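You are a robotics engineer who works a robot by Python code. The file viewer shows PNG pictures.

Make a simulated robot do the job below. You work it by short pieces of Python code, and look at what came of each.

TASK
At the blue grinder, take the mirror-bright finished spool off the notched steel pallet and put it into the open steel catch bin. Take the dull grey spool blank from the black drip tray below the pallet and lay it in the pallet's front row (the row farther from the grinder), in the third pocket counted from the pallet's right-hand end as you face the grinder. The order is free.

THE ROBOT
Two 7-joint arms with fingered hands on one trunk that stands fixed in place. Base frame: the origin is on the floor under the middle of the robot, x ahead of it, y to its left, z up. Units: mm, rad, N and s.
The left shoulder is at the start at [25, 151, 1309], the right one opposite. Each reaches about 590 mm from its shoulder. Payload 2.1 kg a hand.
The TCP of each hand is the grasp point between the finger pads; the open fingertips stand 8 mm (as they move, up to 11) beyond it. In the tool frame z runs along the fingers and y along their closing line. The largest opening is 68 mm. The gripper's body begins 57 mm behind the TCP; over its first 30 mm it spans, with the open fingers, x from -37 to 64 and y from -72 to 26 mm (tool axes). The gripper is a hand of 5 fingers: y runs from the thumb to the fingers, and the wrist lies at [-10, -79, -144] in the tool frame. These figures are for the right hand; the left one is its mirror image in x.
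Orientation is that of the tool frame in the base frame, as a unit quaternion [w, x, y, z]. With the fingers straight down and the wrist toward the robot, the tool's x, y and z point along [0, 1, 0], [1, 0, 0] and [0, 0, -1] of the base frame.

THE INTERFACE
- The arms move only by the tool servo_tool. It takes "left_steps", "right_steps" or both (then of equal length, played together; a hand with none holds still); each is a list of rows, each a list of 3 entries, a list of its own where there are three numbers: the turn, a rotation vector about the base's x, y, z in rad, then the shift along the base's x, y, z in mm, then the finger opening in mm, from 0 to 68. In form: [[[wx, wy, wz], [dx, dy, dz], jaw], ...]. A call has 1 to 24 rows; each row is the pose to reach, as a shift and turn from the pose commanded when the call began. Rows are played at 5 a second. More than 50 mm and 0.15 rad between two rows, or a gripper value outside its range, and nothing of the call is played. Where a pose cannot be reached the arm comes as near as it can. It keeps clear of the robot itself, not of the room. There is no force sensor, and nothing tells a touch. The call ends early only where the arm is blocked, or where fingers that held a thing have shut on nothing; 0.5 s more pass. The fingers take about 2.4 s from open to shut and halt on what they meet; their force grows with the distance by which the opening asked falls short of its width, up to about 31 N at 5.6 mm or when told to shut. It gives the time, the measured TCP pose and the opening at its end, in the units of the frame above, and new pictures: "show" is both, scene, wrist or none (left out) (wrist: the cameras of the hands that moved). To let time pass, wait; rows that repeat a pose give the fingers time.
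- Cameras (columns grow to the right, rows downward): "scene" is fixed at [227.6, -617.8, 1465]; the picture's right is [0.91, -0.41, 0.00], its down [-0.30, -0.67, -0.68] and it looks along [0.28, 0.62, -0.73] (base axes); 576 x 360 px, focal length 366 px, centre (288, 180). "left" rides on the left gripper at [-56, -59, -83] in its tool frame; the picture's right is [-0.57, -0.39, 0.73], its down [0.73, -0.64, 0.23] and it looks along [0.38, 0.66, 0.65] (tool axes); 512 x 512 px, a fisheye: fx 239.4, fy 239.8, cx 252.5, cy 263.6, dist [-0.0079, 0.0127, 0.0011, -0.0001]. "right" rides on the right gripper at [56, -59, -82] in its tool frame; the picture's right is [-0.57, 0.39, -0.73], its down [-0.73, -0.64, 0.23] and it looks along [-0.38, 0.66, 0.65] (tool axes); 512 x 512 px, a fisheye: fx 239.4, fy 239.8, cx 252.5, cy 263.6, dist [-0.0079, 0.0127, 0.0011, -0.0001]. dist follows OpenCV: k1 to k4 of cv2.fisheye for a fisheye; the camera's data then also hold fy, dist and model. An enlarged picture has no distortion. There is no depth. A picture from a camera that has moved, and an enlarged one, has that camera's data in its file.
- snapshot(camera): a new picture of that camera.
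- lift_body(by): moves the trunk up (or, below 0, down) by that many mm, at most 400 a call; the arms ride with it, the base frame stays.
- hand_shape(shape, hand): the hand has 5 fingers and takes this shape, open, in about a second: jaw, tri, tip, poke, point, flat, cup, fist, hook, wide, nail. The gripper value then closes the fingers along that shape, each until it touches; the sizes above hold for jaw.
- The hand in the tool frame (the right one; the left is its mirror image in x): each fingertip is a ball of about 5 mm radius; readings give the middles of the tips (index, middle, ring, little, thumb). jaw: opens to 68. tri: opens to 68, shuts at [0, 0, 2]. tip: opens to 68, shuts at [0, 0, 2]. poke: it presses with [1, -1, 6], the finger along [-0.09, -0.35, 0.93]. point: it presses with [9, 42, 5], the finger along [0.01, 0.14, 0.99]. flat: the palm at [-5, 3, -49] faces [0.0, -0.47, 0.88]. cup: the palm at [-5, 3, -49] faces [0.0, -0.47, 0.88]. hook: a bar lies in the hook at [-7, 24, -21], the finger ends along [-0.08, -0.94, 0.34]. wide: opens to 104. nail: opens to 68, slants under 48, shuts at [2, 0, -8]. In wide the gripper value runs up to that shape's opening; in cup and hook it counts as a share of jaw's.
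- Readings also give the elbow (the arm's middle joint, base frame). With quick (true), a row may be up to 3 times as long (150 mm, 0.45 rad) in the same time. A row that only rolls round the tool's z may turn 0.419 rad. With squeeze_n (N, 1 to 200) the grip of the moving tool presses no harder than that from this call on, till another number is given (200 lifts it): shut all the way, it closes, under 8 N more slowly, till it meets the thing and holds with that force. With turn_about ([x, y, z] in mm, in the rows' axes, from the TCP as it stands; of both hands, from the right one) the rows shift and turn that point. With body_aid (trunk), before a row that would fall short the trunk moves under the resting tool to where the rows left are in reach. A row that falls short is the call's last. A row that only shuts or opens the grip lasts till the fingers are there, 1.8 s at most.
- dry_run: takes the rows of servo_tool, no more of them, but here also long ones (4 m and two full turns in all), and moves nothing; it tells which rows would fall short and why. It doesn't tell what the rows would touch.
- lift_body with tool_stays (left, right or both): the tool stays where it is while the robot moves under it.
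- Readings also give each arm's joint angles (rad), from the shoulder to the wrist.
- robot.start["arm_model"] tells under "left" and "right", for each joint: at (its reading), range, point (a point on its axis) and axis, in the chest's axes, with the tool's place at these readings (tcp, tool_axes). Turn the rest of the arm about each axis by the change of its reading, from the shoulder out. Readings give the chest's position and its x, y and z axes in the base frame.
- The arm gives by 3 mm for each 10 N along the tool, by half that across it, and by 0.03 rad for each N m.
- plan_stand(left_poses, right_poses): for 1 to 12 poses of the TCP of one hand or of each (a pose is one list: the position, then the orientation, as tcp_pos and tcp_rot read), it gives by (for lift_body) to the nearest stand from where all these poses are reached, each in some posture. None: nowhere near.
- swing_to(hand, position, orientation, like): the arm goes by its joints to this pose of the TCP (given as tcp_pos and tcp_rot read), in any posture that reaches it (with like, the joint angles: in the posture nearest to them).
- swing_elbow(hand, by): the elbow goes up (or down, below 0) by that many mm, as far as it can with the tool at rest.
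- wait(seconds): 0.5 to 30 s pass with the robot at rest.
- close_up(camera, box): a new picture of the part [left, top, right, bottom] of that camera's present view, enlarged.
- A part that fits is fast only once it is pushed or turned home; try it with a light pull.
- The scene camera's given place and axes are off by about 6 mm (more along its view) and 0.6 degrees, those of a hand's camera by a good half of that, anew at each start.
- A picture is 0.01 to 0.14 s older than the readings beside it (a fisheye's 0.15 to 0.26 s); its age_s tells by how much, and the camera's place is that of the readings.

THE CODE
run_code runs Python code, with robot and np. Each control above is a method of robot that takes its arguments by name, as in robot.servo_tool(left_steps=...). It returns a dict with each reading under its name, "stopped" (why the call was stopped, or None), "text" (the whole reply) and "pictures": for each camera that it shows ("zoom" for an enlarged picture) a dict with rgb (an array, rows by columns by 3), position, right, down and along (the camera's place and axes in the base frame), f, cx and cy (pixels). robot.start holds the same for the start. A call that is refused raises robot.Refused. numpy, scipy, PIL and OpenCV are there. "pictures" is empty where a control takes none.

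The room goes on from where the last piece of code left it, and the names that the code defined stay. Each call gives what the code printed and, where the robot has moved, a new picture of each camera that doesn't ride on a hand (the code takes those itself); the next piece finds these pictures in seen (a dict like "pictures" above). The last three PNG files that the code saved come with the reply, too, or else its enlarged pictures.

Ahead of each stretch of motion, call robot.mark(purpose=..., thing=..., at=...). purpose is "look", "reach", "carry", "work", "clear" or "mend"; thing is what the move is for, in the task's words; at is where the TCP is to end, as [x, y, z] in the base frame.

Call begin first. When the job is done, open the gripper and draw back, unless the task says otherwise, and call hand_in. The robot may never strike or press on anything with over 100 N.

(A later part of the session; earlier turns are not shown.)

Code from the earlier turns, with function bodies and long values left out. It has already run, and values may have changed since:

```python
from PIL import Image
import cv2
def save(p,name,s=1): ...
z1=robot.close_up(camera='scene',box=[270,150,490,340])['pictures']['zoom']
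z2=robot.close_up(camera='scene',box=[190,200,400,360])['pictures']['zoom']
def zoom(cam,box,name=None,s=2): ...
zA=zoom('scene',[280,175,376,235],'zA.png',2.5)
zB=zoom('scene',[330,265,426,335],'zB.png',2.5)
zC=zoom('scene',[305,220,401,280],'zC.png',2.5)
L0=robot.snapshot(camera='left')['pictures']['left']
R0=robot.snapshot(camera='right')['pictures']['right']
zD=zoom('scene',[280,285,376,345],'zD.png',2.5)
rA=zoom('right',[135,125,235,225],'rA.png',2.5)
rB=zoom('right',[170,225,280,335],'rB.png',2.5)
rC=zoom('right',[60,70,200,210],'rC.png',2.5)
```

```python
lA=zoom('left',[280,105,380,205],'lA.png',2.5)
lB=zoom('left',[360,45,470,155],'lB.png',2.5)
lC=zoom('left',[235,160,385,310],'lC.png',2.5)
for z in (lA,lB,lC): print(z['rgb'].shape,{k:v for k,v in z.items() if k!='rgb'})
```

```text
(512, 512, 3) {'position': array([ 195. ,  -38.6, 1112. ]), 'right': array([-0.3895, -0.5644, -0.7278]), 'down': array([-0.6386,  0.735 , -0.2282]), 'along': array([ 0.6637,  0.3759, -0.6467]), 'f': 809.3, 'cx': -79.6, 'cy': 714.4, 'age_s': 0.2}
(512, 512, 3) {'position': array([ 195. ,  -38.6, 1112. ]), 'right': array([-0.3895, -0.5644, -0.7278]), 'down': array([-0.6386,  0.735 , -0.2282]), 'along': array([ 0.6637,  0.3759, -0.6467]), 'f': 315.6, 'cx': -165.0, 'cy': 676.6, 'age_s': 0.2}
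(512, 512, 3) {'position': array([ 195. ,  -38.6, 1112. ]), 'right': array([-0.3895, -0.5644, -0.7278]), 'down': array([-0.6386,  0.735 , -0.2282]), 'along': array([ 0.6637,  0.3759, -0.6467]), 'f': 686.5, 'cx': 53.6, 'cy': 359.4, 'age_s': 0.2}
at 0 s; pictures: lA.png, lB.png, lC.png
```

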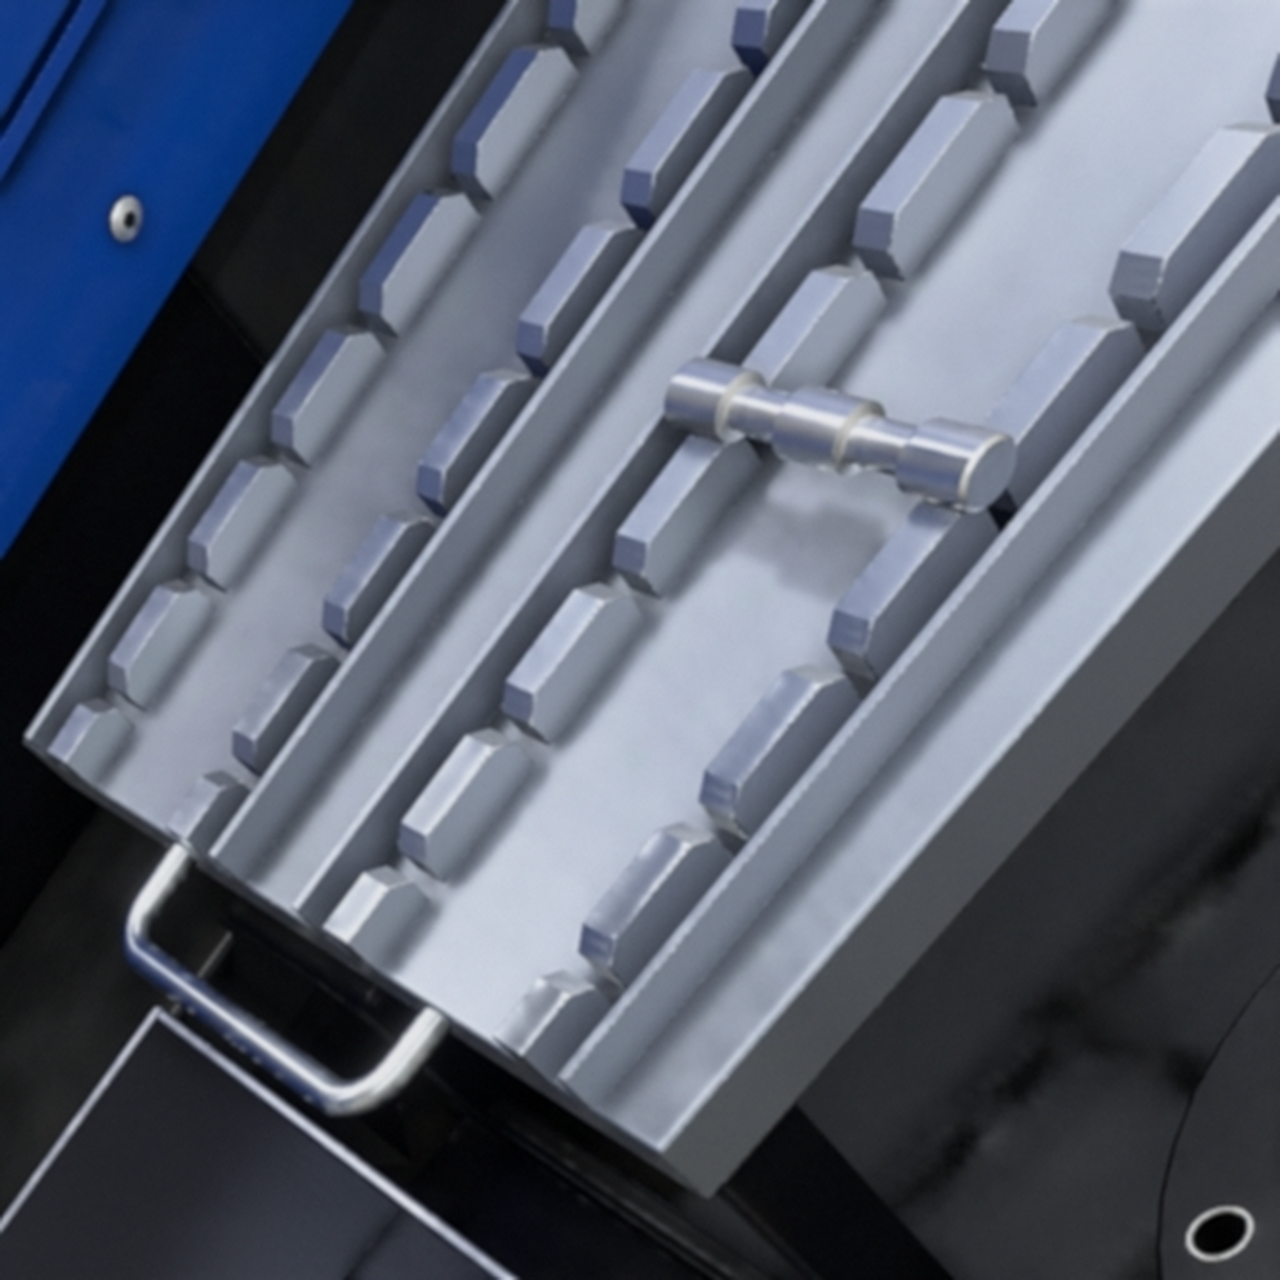

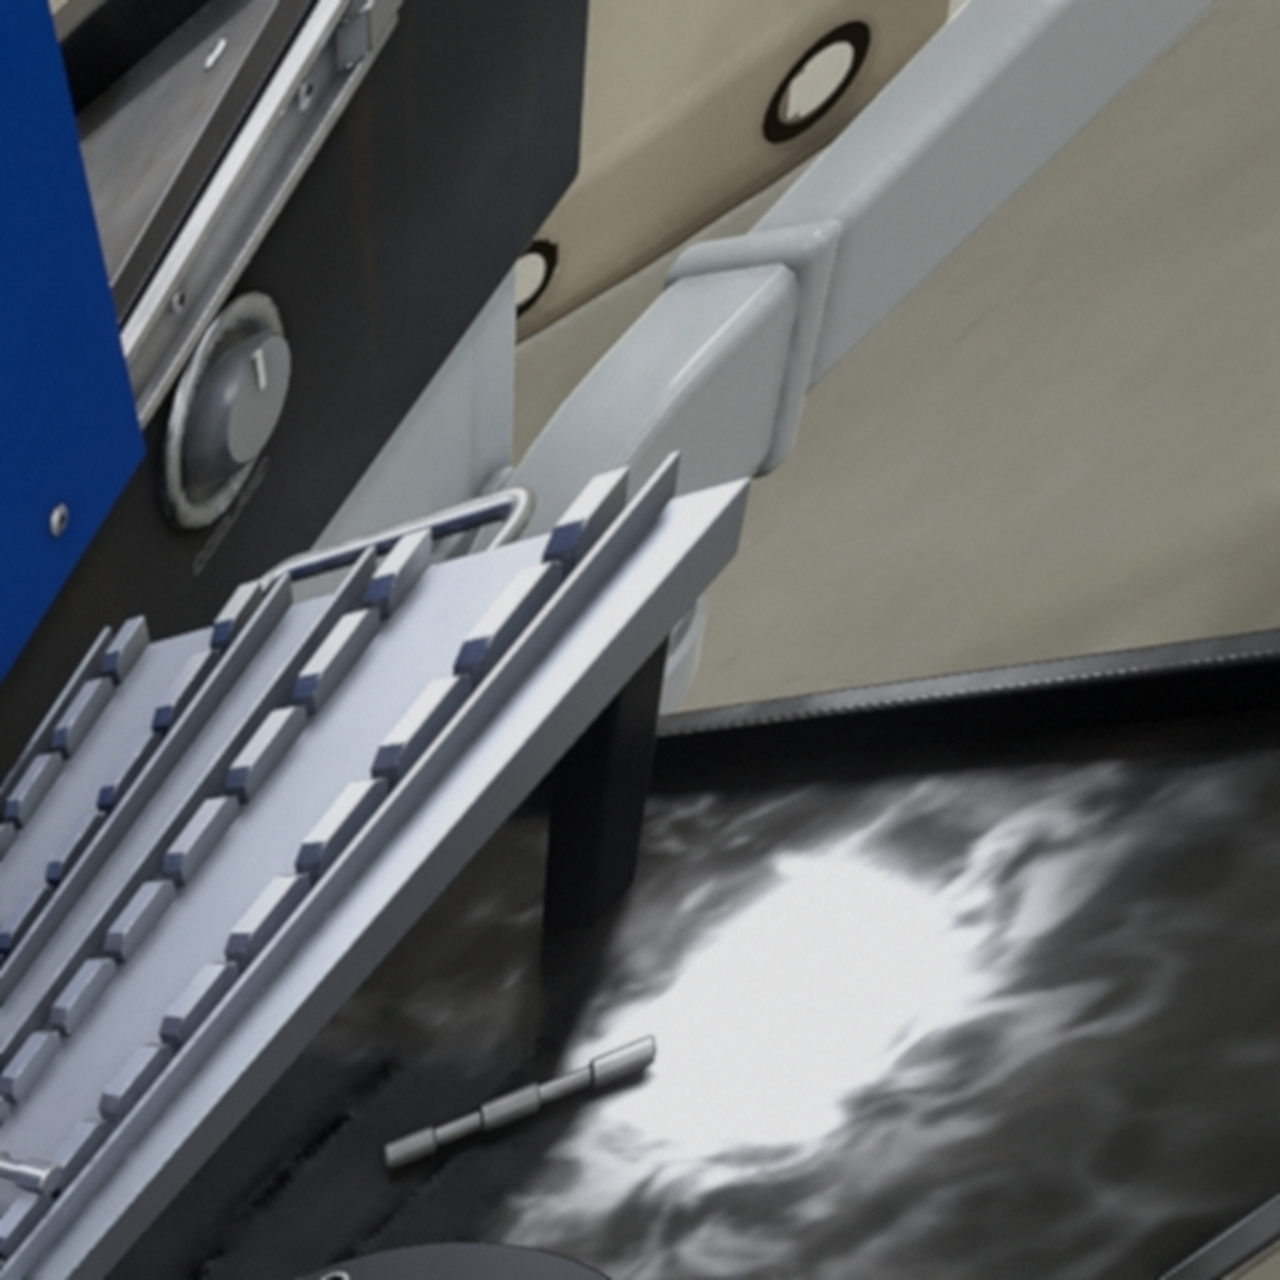

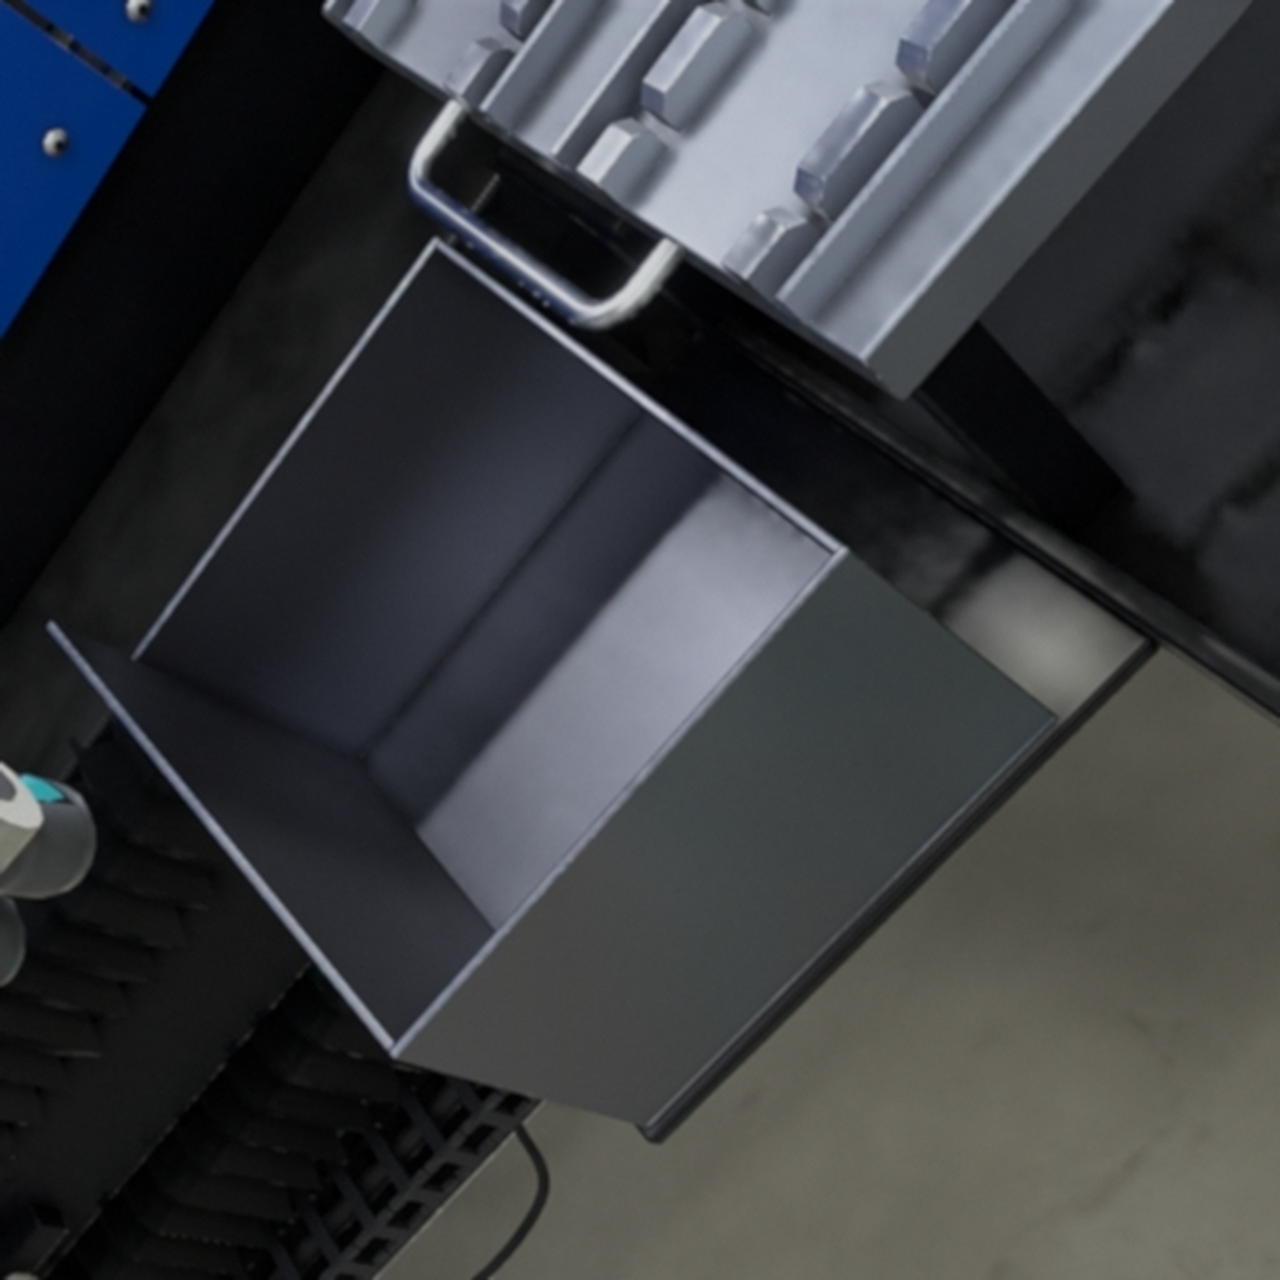

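```python
np.set_printoptions(precision=1,suppress=True,linewidth=160)
def ray(p,u,v,s=2.5):
    u=u/s;v=v/s
    if p.get('model')=='fisheye':
        K=np.array([[p['f'],0,p['cx']],[0,p['fy'],p['cy']],[0,0,1]])
        x,y=cv2.fisheye.undistortPoints(np.array([[[u,v]]],float),K,np.array(p['dist'],float))[0,0]
    else:
        x=(u-p['cx'])/p['f'];y=(v-p['cy'])/p['f']
    d=p['along']+x*p['right']+y*p['down']
    return np.array(p['position'],float),d/np.linalg.norm(d)
def tri(*obs):
    A=np.zeros((3,3));b=np.zeros(3);rs=[ray(*o) for o in obs]
    for o,d in rs:
        M=np.eye(3)-np.outer(d,d);A+=M;b+=M@o
    X=np.linalg.solve(A,b)
    return X,np.array([np.linalg.norm(np.cross(X-o,d)) for o,d in rs])
def onz(p,u,v,z,s=2.5):
    o,d=ray(p,u,v,s);return o+d*(z-o[2])/d[2]
def proj(p,X,s=2.5):
    d=np.array(X,float)-p['position'];x,y,z=d@p['right'],d@p['down'],d@p['along']
    if p.get('model')=='fisheye':
        r=np.hypot(x,y);th=np.arctan2(r,z);k=p['dist'];td=th*(1+k[0]*th**2+k[1]*th**4+k[2]*th**6+k[3]*th**8)
        return np.array([p['f']*td*x/r+p['cx'],p['fy']*td*y/r+p['cy']])*s
    return np.array([p['f']*x/z+p['cx'],p['f']*y/z+p['cy']])*s
S0=robot.start['pictures']['scene']
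pts={
'palFL':[(zA,106,314),(rA,282,637),(lA,662,1150)],
'palFLb':[(zA,105,390),(rA,237,694),(lA,710,1196)],
'palFR':[(zB,575,833),(rB,990,862),(lB,750,479)],
'palFRb':[(zB,555,887),(rB,920,873),(lB,738,548)],
'rail1L':[(zA,216,223),(rA,392,559),(lA,566,1079)],
'rail2L':[(zA,718,49),(rA,708,412),(lA,298,911)],
'rail1R':[(zB,705,745),(rB,1072,782),(lB,676,453)],
'spoolN':[(zA,603,714),(rA,862,1065),(lA,990,473)],
'blankA':[(zD,720,225),(rB,227,531),(lB,390,1156)],
'blankB':[(zD,585,692),(rB,255,889),(lB,652,1050)],
'blankM':[(zD,655,450),(rB,240,708),(lB,510,1107)],
'binFL':[(S0,626,381),(rC,741,792),(lC,394,1053)],
'binFR':[(S0,682,481),(rC,1014,1106),(lC,843,550)],
'binBLtop':[(S0,773,316),(rC,1066,751),(lC,50,624)],
'binBR':[(rA,675,270),(rC,1210,1026),(lC,436,241)],
'binBL':[(S0,775,343),(rC,1048,802),(lC,135,658)],
'binFRb':[(S0,684,553),(rC,958,1202),(lC,1055,718)],
'binBLb':[(S0,770,408),(rC,997,930),(lC,360,760)],
}
for k,o in pts.items(): print(k,*tri(*o))
zE=zoom('scene',[235,115,365,230],'zE.png',2.5)
zF=zoom('scene',[200,210,328,310],'zF.png',2.5)
```

```text
palFL [468.4 -78.5 767.9] [1.4 4.1 3. ]
palFLb [468.1 -78.4 747.7] [1.3 4.3 3.2]
palFR [ 467.7 -442.9  770.3] [2.  6.2 5.8]
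palFRb [ 467.8 -443.2  750.4] [1.8 5.7 5.3]
rail1L [488.3 -78.4 781.2] [1.3 4.3 3.3]
rail2L [582.5 -78.3 781.9] [1.3 4.8 3.9]
rail1R [ 487.6 -443.   783.3] [1.7 6.  5.7]
spoolN [ 498.8 -195.7  784.3] [1.3 4.8 3.9]
blankA [ 468.9 -312.2  638. ] [1.4 6.2 5.4]
blankB [ 415.1 -368.3  637.4] [2.2 6.6 5.8]
blankM [ 442.1 -340.2  637.7] [1.9 6.2 5.5]
binFL [443.8 121.3 757.8] [1.9 2.7 2.3]
binFR [444.3 -43.9 757.1] [1.7 3.7 2.8]
binBLtop [624.3 114.  798. ] [2.2 4.2 3.6]
binBR [650.8 -41.4 743. ] [2.  1.6 3.1]
binBL [629.5 114.8 756.8] [3.5 4.1 3.8]
binFRb [442.7 -43.9 634.2] [1.8 5.  3.6]
binBLb [627.7 114.6 642.8] [2.1 6.3 4.5]
at 0 s; pictures: zE.png, zF.png
```

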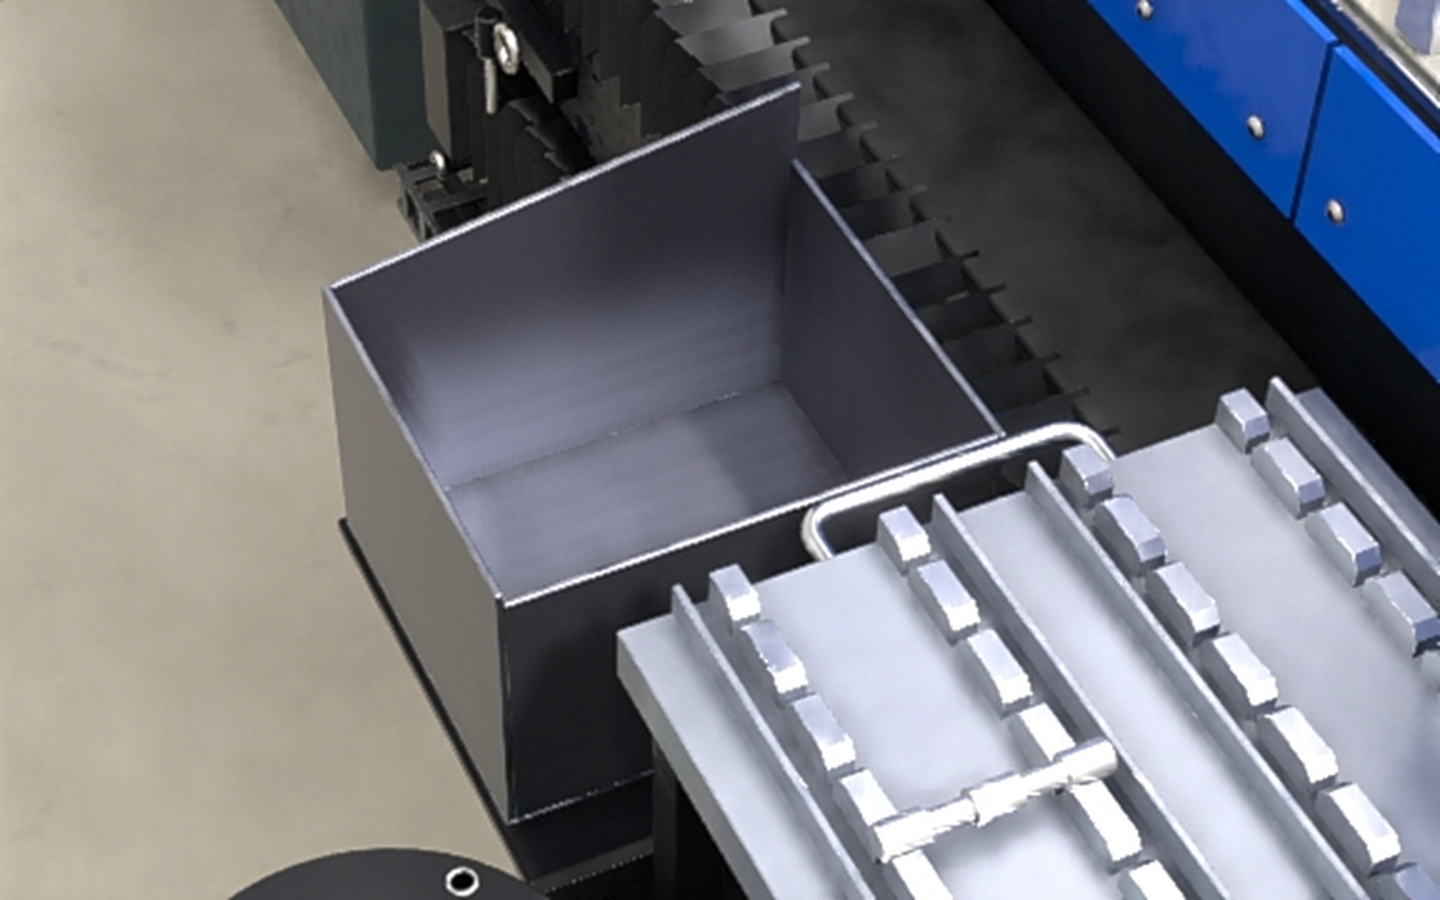

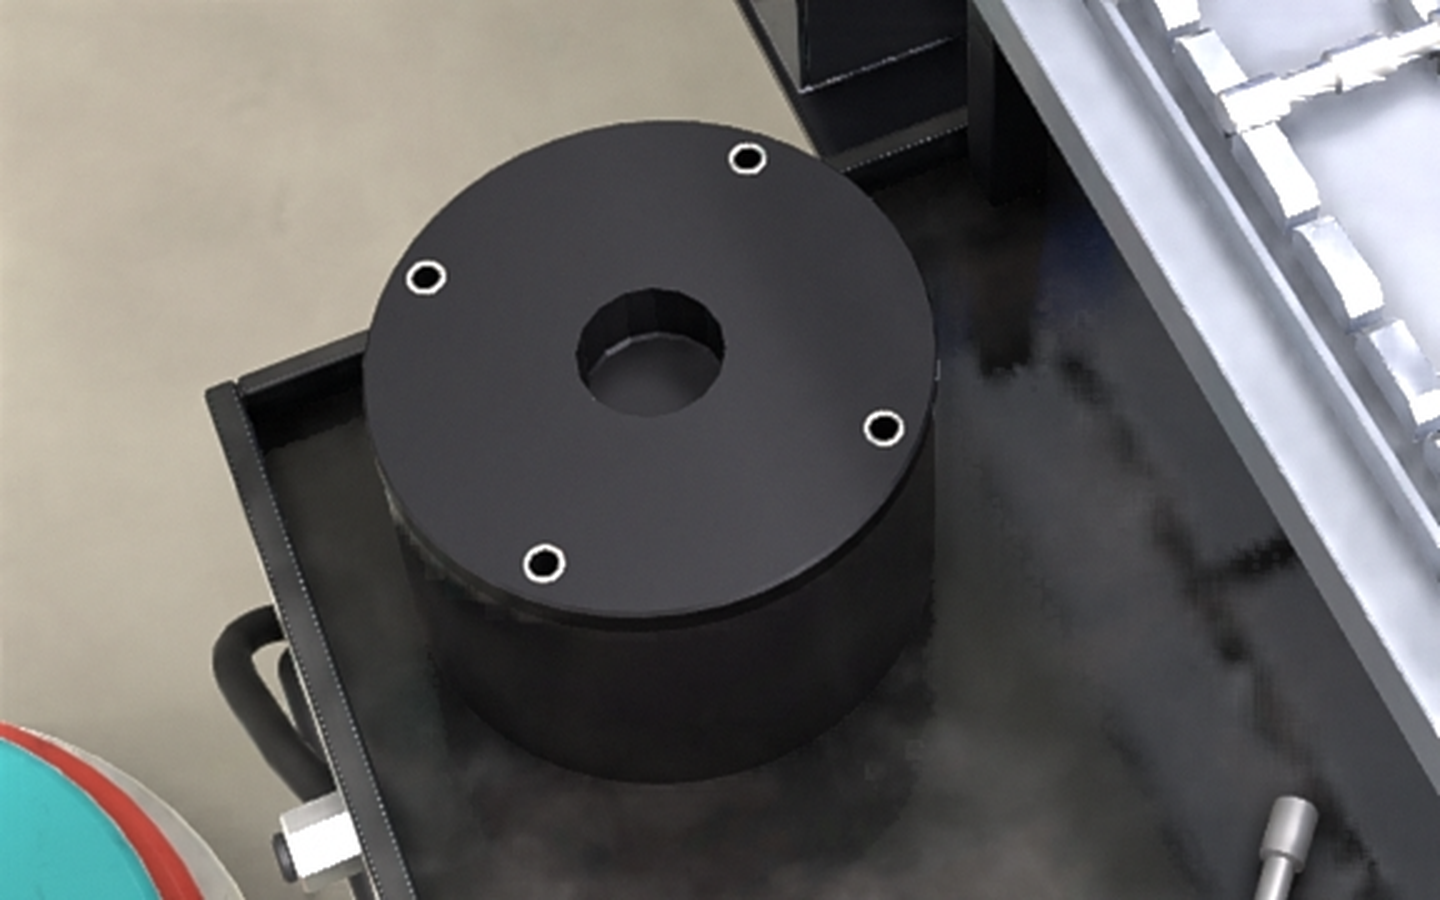

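```python
from scipy.spatial.transform import Rotation as Rot
Rdown=np.array([[0,1,0],[1,0,0],[0,0,-1]],float).T
def q2R(q): return Rot.from_quat([q[1],q[2],q[3],q[0]]).as_matrix()
def R2q(R):
    q=Rot.from_matrix(R).as_quat();return [float(q[3]),float(q[0]),float(q[1]),float(q[2])]
def Rz(d): return Rot.from_euler('z',d,degrees=True).as_matrix()
def Ry(d): return Rot.from_euler('y',d,degrees=True).as_matrix()
def Rx(d): return Rot.from_euler('x',d,degrees=True).as_matrix()
def pose(p,R): return [float(x) for x in p]+R2q(R)
for name,p,R in [('blank',[442,-340,637],Rz(-44)@Rdown),
  ('sp+90',[538,-196,784],Rz(90)@Rdown),('sp-90',[538,-196,784],Rz(-90)@Rdown),
  ('pk+90',[538,-358,784],Rz(90)@Rdown),('pk-90',[538,-358,784],Rz(-90)@Rdown),
  ('pk0',[538,-358,784],Rdown),('bin',[535,35,700],Rdown),('bin90',[535,35,700],Rz(90)@Rdown)]:
    for h in ('right','left'):
        try:
            r=robot.plan_stand(**{h+'_poses':[pose(p,R)]});print(name,h,r['text'])
        except Exception as e: print(name,h,e)
```

```text
blank right by: -500.0
blank left by: None
sp+90 right by: None
sp+90 left by: None
sp-90 right by: None
sp-90 left by: None
pk+90 right by: None
pk+90 left by: None
pk-90 right by: None
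pk-90 left by: None
pk0 right by: None
pk0 left by: None
bin right by: None
bin left by: -500.0
bin90 right by: None
bin90 left by: None
at 0 s; pictures: scene
```

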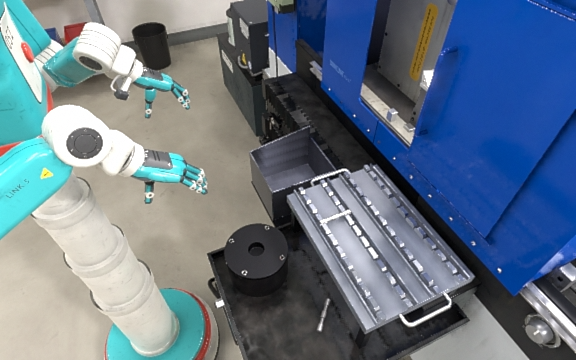

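```python
from scipy.optimize import least_squares
AM=robot.start['arm_model']
def rodr(a,t):
    K=np.array([[0,-a[2],a[1]],[a[2],0,-a[0]],[-a[1],a[0],0]]);return np.eye(3)+np.sin(t)*K+(1-np.cos(t))*K@K
MOD={h:dict(at=np.array(AM[h]['at']),rg=np.array(AM[h]['range']),pt=np.array(AM[h]['point']),ax=np.array([np.array(a)/np.linalg.norm(a) for a in AM[h]['axis']]),tcp=np.array(AM[h]['tcp']),R=np.array(AM[h]['tool_axes']).T) for h in ('left','right')}
CH0=np.array(robot.start['chest position']);CR0=np.array(robot.start['chest axes']).T
def fk(h,q,dz=0,ch=None,cr=None):
    m=MOD[h];R=(CR0 if cr is None else cr).copy();t=(CH0+[0,0,dz] if ch is None else np.array(ch,float));P=[];A=[]
    for i in range(7):
        P.append(R@m['pt'][i]+t);A.append(R@m['ax'][i])
        Ri=rodr(m['ax'][i],q[i]-m['at'][i])
        t=t+R@(m['pt'][i]-Ri@m['pt'][i]);R=R@Ri
    return R@m['tcp']+t,R@m['R'],np.array(P),np.array(A)
for h in ('left','right'):
    p,R,P,A=fk(h,robot.start[h+'_joint angles']);print(p,robot.start[h+'_tcp_pos']);print(np.round(R,3).tolist());print(P)
    print('wrist in tool',R.T@(P[5]-p),R.T@(P[6]-p),np.round(R.T@A[6],3).tolist())
    print(np.linalg.norm(P[3]-P[1]),np.linalg.norm(P[5]-P[3]))
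def ik(h,p,R,dz,q0,w=0.0):
    m=MOD[h];q0=np.clip(q0,m['rg'][:,0]+1e-3,m['rg'][:,1]-1e-3)
    def f(q):
        pp,RR,_,_=fk(h,q,dz);return np.r_[pp-p,200*Rot.from_matrix(RR@R.T).as_rotvec(),w*(q-q0)]
    def J(q):
        pp,RR,P,A=fk(h,q,dz);return np.vstack([np.cross(A,pp-P).T,200*A.T,w*np.eye(7)])
    r=least_squares(f,q0,J,bounds=(m['rg'][:,0],m['rg'][:,1]),max_nfev=60)
    return r.x,np.linalg.norm(r.fun[:6])
for name,p in (('sp',[538,-196,784]),('pk',[538,-358,784])):
  for yaw in (90,-90):
    for t in (20,30,40,50,60,70):
        R=Ry(-t)@Rz(yaw)@Rdown
        print(name,yaw,t,[(h,robot.plan_stand(**{h+'_poses':[pose(p,R)]})['by']) for h in (('right','left') if name=='sp' else ('right',))])
```

```text
[ 252.1   18.7 1029.9] [253.5, 16.8, 1030.0]
[[-0.001, 1.0, -0.0], [1.0, 0.001, 0.002], [0.002, -0.0, -1.0]]
[[  25.3   92.7 1308.7]
 [  25.3  151.9 1308.7]
 [  30.2  164.5 1244.5]
 [  59.   175.6 1092.7]
 [ 103.6  123.7 1104.1]
 [ 173.    28.2 1173.8]
 [ 206.    28.3 1129.8]]
wrist in tool [   9.9  -79.2 -143.8] [  9.9 -46.2 -99.9] [-0.0, -0.602, -0.799]
219.8248962487293 203.19129647372182
[ 218.4 -230.2 1060.8] [219.5, -232.0, 1058.8]
[[-0.002, 1.0, 0.0], [1.0, 0.002, -0.0], [-0.0, 0.0, -1.0]]
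[[  25.3  -90.7 1308.7]
 [  25.3 -149.8 1308.7]
 [  -4.5 -192.8 1269.1]
 [ -51.6 -299.7 1167.3]
 [  17.3 -291.1 1167.9]
 [ 139.2 -240.2 1204.6]
 [ 172.2 -240.1 1160.7]]
wrist in tool [  -9.9  -79.2 -143.8] [ -9.9 -46.1 -99.9] [-0.0, 0.602, 0.799]
219.91987905810927 203.22803005323976
sp 90 20 [('right', None), ('left', None)]
sp 90 30 [('right', None), ('left', None)]
sp 90 40 [('right', -500.0), ('left', None)]
sp 90 50 [('right', -500.0), ('left', None)]
sp 90 60 [('right', -500.0), ('left', None)]
sp 90 70 [('right', -500.0), ('left', None)]
sp -90 20 [('right', None), ('left', None)]
sp -90 30 [('right', -500.0), ('left', None)]
sp -90 40 [('right', -500.0), ('left', None)]
sp -90 50 [('right', -500.0), ('left', None)]
sp -90 60 [('right', -500.0), ('left', None)]
sp -90 70 [('right', -500.0), ('left', None)]
pk 90 20 [('right', None)]
pk 90 30 [('right', None)]
pk 90 40 [('right', None)]
pk 90 50 [('right', None)]
pk 90 60 [('right', None)]
pk 90 70 [('right', None)]
pk -90 20 [('right', None)]
pk -90 30 [('right', None)]
pk -90 40 [('right', -500.0)]
pk -90 50 [('right', -500.0)]
pk -90 60 [('right', -500.0)]
pk -90 70 [('right', -500.0)]
at 0 s; pictures: scene
```

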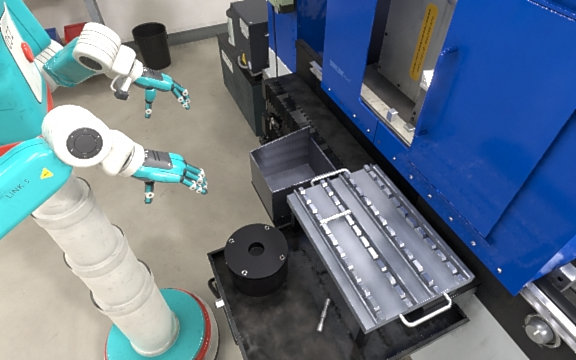

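```python
import time
W=np.array([-9.9,-79.2,-143.8])
def by_for_wrist(w,R):
    return robot.plan_stand(right_poses=[pose(np.array(w)-R@W,R)])['by']
R=Ry(-40)@Rdown
t0=time.time()
for z in (1300,1100,1000,900,800,700):
    out=[]
    for x in (420,440,460,480,500,520):
        out.append((x,by_for_wrist([x,-150,z],R)))
    print(z,out,time.time()-t0)
```

```text
1300 [(420, 0.0), (440, None), (460, None), (480, None), (500, None), (520, None)] 0.8988091945648193
1100 [(420, -200.0), (440, -200.0), (460, None), (480, None), (500, None), (520, None)] 1.9524250030517578
1000 [(420, -300.0), (440, -300.0), (460, None), (480, None), (500, None), (520, None)] 2.896813154220581
900 [(420, -500.0), (440, -500.0), (460, -500.0), (480, None), (500, None), (520, None)] 3.7379276752471924
800 [(420, -500.0), (440, -500.0), (460, -500.0), (480, -500.0), (500, None), (520, None)] 4.347938776016235
700 [(420, -500.0), (440, -500.0), (460, -500.0), (480, None), (500, None), (520, None)] 4.748107433319092
at 0 s; pictures: scene
```

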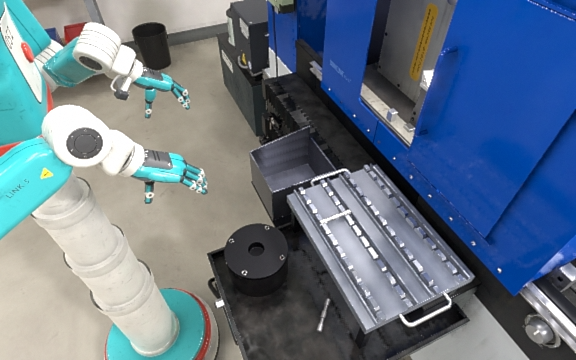

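```python
def maxx(y,z,R,lo=300,hi=560):
    b=None
    for _ in range(8):
        m=(lo+hi)/2;r=by_for_wrist([m,y,z],R)
        if r is None: hi=m
        else: lo=m;b=r
    return round(lo),b
R=Ry(-40)@Rdown
for z in (1309,1209,1109,1009,960,930,909,860,809,760,700,640,580):
    print(z,maxx(-150,z,R))
for y in (50,-50,-250,-350): print('y',y,maxx(y,800,R))
r=robot.dry_run(right_steps=[[[0,0,0],[220,-100,-400],30]]);print(r['text'])
```

```text
1309 (427, 0.0)
1209 (432, -100.0)
1109 (440, -200.0)
1009 (453, -400.0)
960 (464, -400.0)
930 (467, -400.0)
909 (472, -500.0)
860 (482, -500.0)
809 (486, -500.0)
760 (484, -500.0)
700 (473, -500.0)
640 (451, -500.0)
580 (419, -500.0)
y 50 (432, -500.0)
y -50 (474, -500.0)
y -250 (474, -500.0)
y -350 (433, -500.0)
right hand would fall short: row 1 (row 1: the arm is stretched; short by 216.0 mm and 0.0 rad; the last pose is in reach with the trunk moved by -350.0 mm; with body_aid the robot looks for a place from which the rows are in reach)
right fingertips at the last pose, as now bent (base frame): [[477.0, -327.0, 658.0], [478.0, -338.0, 657.0], [478.0, -349.0, 660.0], [476.0, -359.0, 672.0], [400.0, -331.0, 659.0]]
at 0 s; pictures: scene
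```

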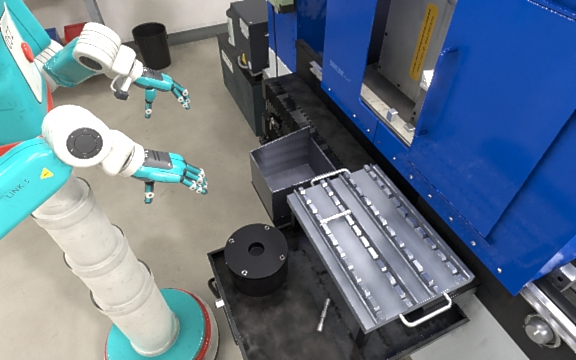

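```python
from PIL import ImageDraw
def draw(p,name,pts=(),lines=(),circles=(),s=2.5):
    im=Image.fromarray(p['rgb']);im=im.resize((int(im.width*s),int(im.height*s)),Image.LANCZOS);d=ImageDraw.Draw(im)
    for X in pts:
        u,v=proj(p,X,s);d.line([u-6,v,u+6,v],fill=(255,0,0));d.line([u,v-6,u,v+6],fill=(255,0,0))
    for a,b in lines:
        P=[tuple(proj(p,np.array(a)+(np.array(b)-np.array(a))*t,s)) for t in np.linspace(0,1,8)];d.line(P,fill=(255,0,255))
    for X,r in circles:
        X=np.array(X,float);n=X-p['position'];n/=np.linalg.norm(n);e1=np.cross(n,[0.1,0.2,1]);e1/=np.linalg.norm(e1);e2=np.cross(n,e1)
        d.line([tuple(proj(p,X+r*(np.cos(t)*e1+np.sin(t)*e2),s)) for t in np.linspace(0,2*np.pi,40)],fill=(255,160,0))
    im.save(name)
hR=zoom('scene',[20,95,220,220]);hL=zoom('scene',[40,15,208,120])
for h,z,n in (('right',hR,'hR.png'),('left',hL,'hL.png')):
    p,R,P,A=fk(h,robot.start[h+'_joint angles']);p=np.array(robot.start[h+'_tcp_pos'])
    tips=[p+R@np.array(t) for t in robot.start[h+'_fingertips']]
    draw(z,n,pts=list(P)+[p],lines=[(P[i],P[i+1]) for i in range(1,6)]+[(P[5]-45*A[5],P[5]+45*A[5])],circles=[(t,5) for t in tips]+[(P[5],45),(P[6],35),((R0 if h=='right' else L0)['position'],10)])
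hRz=zoom('right',[170,200,400,430],'hRz.png',2)
```

```text
at 0 s; pictures: hR.png, hL.png, hRz.png
```

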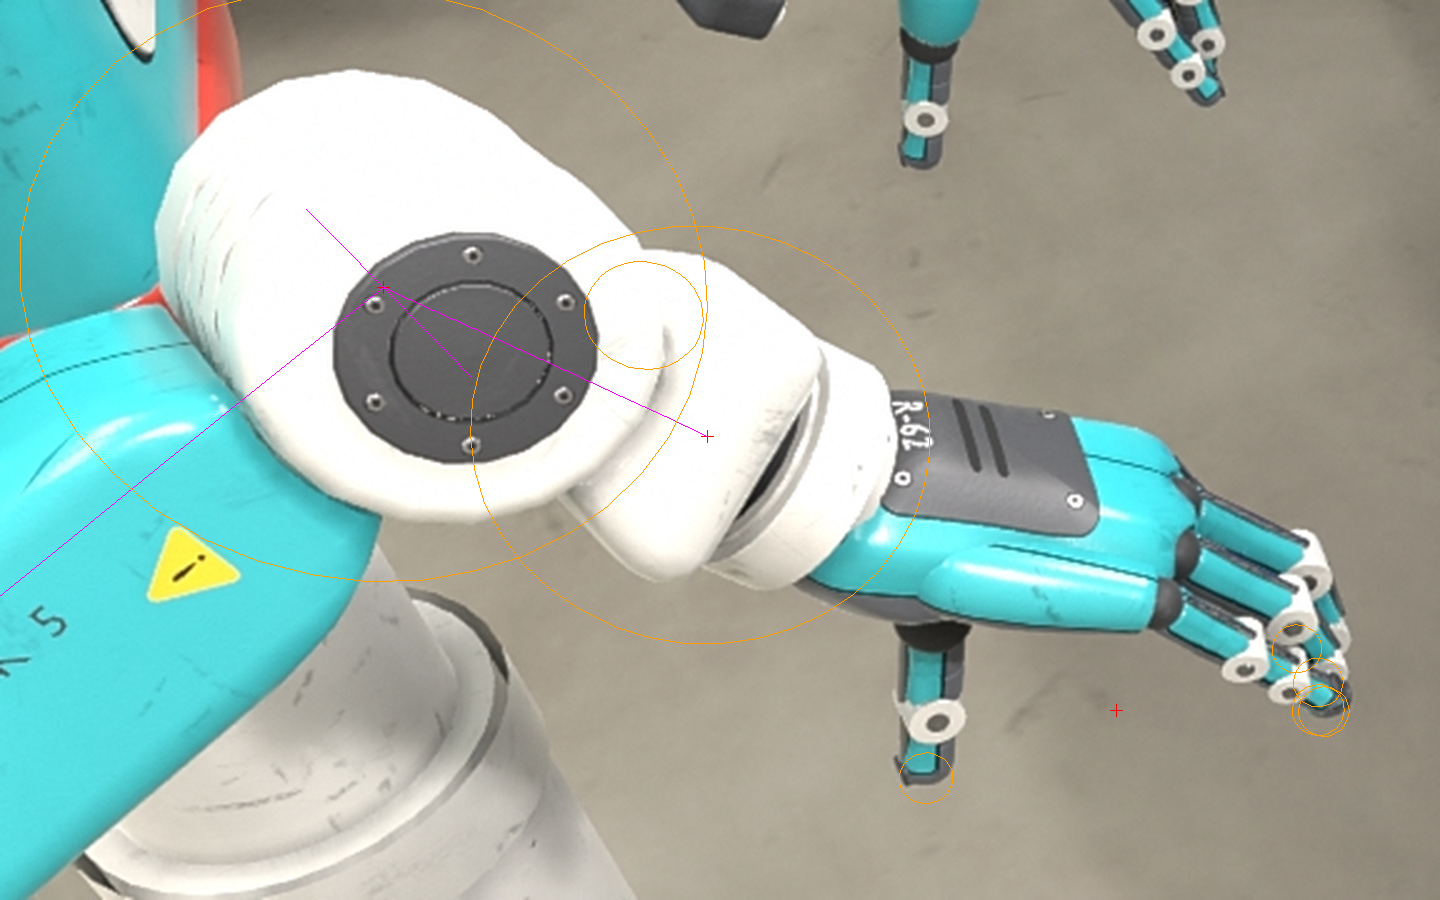

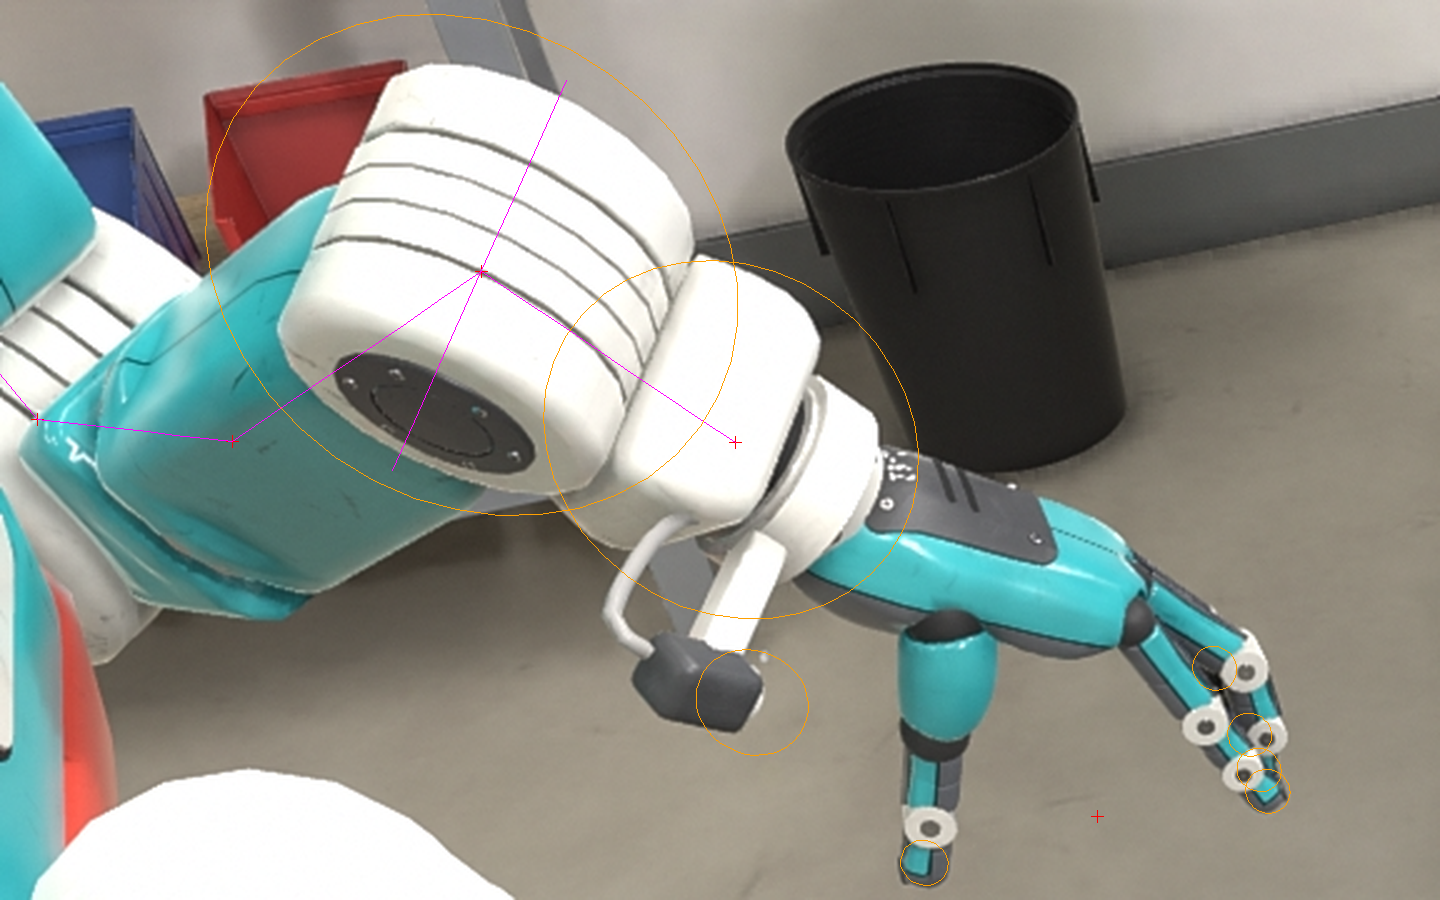

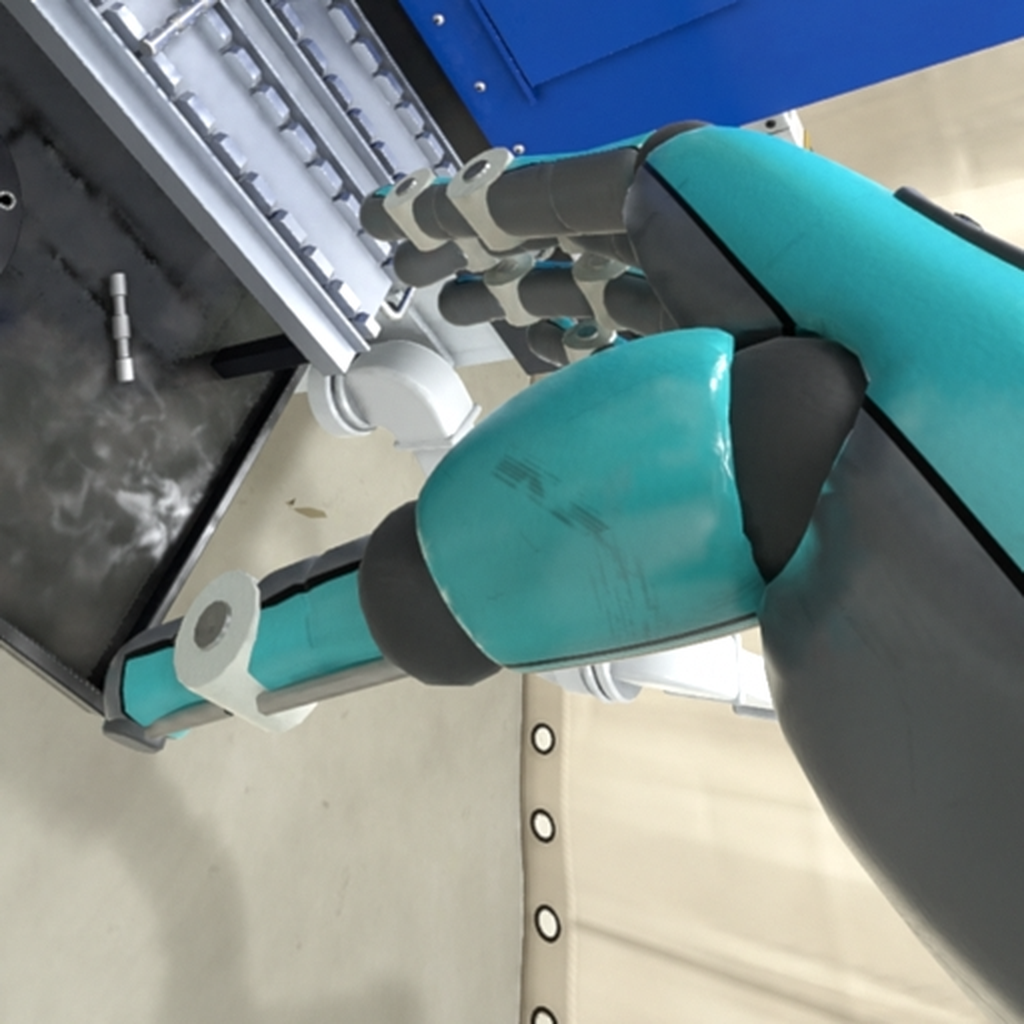

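```python
def ray2(p,u,v,s=2.5): return ray(p,u,v,s)
pts.update({
'binFL':[(zE,327,289),(rC,741,792),(lC,394,1053)],
'binFR':[(zE,504,604),(rC,1014,1106),(lC,843,550)],
'binBLtop':[(zE,798,85),(rC,1066,751),(lC,50,624)],
'binBR':[(zE,1001,434),(rA,675,270),(lC,436,241)],
'binBL':[(zE,795,161),(rC,1048,802),(lC,135,658)],
'binFRb':[(zE,511,822),(rC,958,1202),(lC,1055,718)],
'binBLb':[(zE,779,381),(rC,997,930),(lC,360,760)],
'drum1':[(zF,747,158),(rA,66,1113),(lA,1219,1233)],
'drum2':[(zF,884,428),(R0,312,498,2),(L0,851,337,2)],
'drum3':[(zF,544,563),(R0,249,564,2),(L0,937,391,2)],
'drum4':[(zF,426,277),(R0,181,485,2),(L0,873,478,2)],
'trayFL':[(zF,207,390),(R0,100,517,2),(L0,895,588,2)],
'legfoot':[(zD,1125,845),(rB,540,832)],
'doorBR':[(S0,1287,740),(lB,146,460)],
'doorBL':[(S0,803,213),(rC,1017,485)],
'winBR':[(S0,1024,370),(R0,530,268,2),(L0,522,200,2)],
'winBL':[(S0,903,243),(R0,432,140,2),(L0,415,348,2)],
})
pts['blankA']=[(zD,720,228),(rB,227,531),(lB,390,1156)]
camid={}
for z in (S0,zA,zB,zC,zD,zE,zF,hR,hL,z1,z2): camid[id(z)]='S'
for z in (R0,rA,rB,rC,hRz): camid[id(z)]='R0'
for z in (L0,lA,lB,lC): camid[id(z)]='L0'
def adj(p,x):
    q=dict(p);R=Rot.from_rotvec(x[3:6]).as_matrix()
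    q['position']=p['position']+x[:3]
    for k in ('right','down','along'): q[k]=R@p[k]
    return q
names=[k for k in pts if k not in('legfoot','doorBR','doorBL','winBR','winBL','trayFL')]
X0=np.array([tri(*pts[k])[0] for k in names]);cams=['S','R0','L0']
def res(x):
    C={c:x[6*i:6*i+6] for i,c in enumerate(cams)};X=dict(zip(names,x[18:].reshape(-1,3)));r=[]
    for c in cams:
        sp,sa=(4,0.006) if c=='S' else (2.3,0.005)
        r+=list(C[c][:3]/sp)+list(C[c][3:]/sa)
    for k in names:
        for o in pts[k]:
            s=o[3] if len(o)>3 else 2.5
            r+=list((proj(adj(o[0],C[camid[id(o[0])]]),X[k],s)-np.array(o[1:3]))/2.0)
    r+=[(X['palFL'][2]-X['palFR'][2])/.3,(X['rail1L'][2]-X['rail2L'][2])/.3,(X['rail1L'][2]-X['rail1R'][2])/.3]
    r+=[(X['binFL'][2]-X['binFR'][2])/.5,(X['binBR'][2]-X['binFR'][2])/.5,(X['binBL'][2]-X['binFL'][2])/.5]
    return np.array(r)
sol=least_squares(res,np.r_[np.zeros(18),X0.ravel()],x_scale=np.r_[np.tile([1,1,1,.002,.002,.002],3),np.ones(X0.size)])
print(sol.cost,len(sol.fun));C={c:sol.x[6*i:6*i+6] for i,c in enumerate(cams)}
for c in cams: print(c,C[c][:3],np.degrees(C[c][3:]).round(2).tolist())
def A_(p): return adj(p,C[camid[id(p)]])
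for k,o in pts.items(): print(k,*tri(*[(A_(a[0]),)+tuple(a[1:]) for a in o]))
# reach by the servo
p0=np.array(robot.start['right_tcp_pos']);Rr=q2R(robot.start['right_tcp_rot'])
R=Ry(-40)@Rdown
for x in (425,435,442,447,455):
    p=np.array([x,-150,1309])-R@W
    print(x,robot.dry_run(right_steps=[[Rot.from_matrix(R@Rr.T).as_rotvec().tolist(),(p-p0).tolist(),60]])['text'][:200])
```

```text
25.27421148268552 156
S [-2.5 -0.5  1.5] [0.12, -0.06, -0.26]
R0 [ 1.6  1.1 -1.3] [0.54, 0.17, 0.12]
L0 [-0.7 -1.   0.8] [-0.28, -0.39, 0.14]
palFL [468.1 -77.6 770.9] [0.1 0.1 0.2]
palFLb [467.7 -77.5 750.8] [0.1 0.1 0.2]
palFR [ 468.1 -441.   771.2] [0.2 0.2 0.1]
palFRb [ 468.2 -441.2  751.3] [0.1 0.5 0.4]
rail1L [488.  -77.5 783.9] [0.2 0.3 0.5]
rail2L [582.9 -77.1 783.7] [0.2 0.3 0.5]
rail1R [ 488.  -441.1  784. ] [0.1 0.1 0. ]
spoolN [ 498.7 -194.3  786.5] [0.1 0.1 0.1]
blankA [ 469.2 -310.3  640. ] [0.7 0.9 0.3]
blankB [ 415.4 -366.1  639.7] [0.4 0.5 0.2]
blankM [ 442.3 -338.   640.1] [0.1 0.1 0. ]
binFL [441.5 119.6 764.4] [0.2 0.6 0.5]
binFR [442.7 -43.6 762. ] [0.5 0.6 1.2]
binBLtop [629.2 117.6 797.3] [0.4 0.1 0.4]
binBR [628.3 -43.1 762.2] [0.2 0.2 0.3]
binBL [629.1 116.3 761.2] [0.1 0.3 0.2]
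binFRb [440.8 -43.4 642.8] [0.7 0.5 0.4]
binBLb [627.2 115.3 645.6] [0.5 1.3 0.8]
drum1 [ 395.5 -118.6  730. ] [0.1 0.3 0.2]
drum2 [ 395.4 -210.7  730.9] [0.5 1.2 0.8]
drum3 [ 303.3 -211.   730.6] [0.3 0.5 0.4]
drum4 [ 303.7 -118.9  729.9] [0.  0.1 0.1]
trayFL [243.1 -75.6 649.7] [0.5 1.4 1. ]
legfoot [ 478.7 -416.9  635.8] [0.3 0.3]
doorBR [ 755.6 -510.8  795. ] [0.7 0.7]
doorBL [755.3 285.  798.7] [2.6 2.6]
winBR [ 749.3 -154.1  885.1] [3.2 1.8 2.1]
winBL [760.1  72.3 882.8] [2.9 3.2 0.5]
425 every row is in reach
right fingertips at the last pose, as now bent (base frame): [[608.0, -136.0, 1274.0], [609.0, -147.0, 1274.0], [607.0, -158.0, 1277.0], [598.0, -168.0, 1284.0], [548.0, -139.0, 
435 every row is in reach
right fingertips at the last pose, as now bent (base frame): [[618.0, -136.0, 1274.0], [619.0, -147.0, 1274.0], [617.0, -158.0, 1277.0], [608.0, -168.0, 1284.0], [558.0, -139.0, 
442 every row is in reach
right fingertips at the last pose, as now bent (base frame): [[625.0, -136.0, 1274.0], [626.0, -147.0, 1274.0], [624.0, -158.0, 1277.0], [615.0, -168.0, 1284.0], [565.0, -139.0, 
447 every row is in reach
right fingertips at the last pose, as now bent (base frame): [[630.0, -136.0, 1274.0], [631.0, -147.0, 1274.0], [629.0, -158.0, 1277.0], [620.0, -168.0, 1284.0], [570.0, -139.0, 
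455 right hand would fall short: row 1 (row 1: the arm is stretched; short by 8.0 mm and 0.017 rad; no clear posture reaches the last pose from here; with body_aid the robot looks for a place from which t
at 0 s; pictures: scene
```

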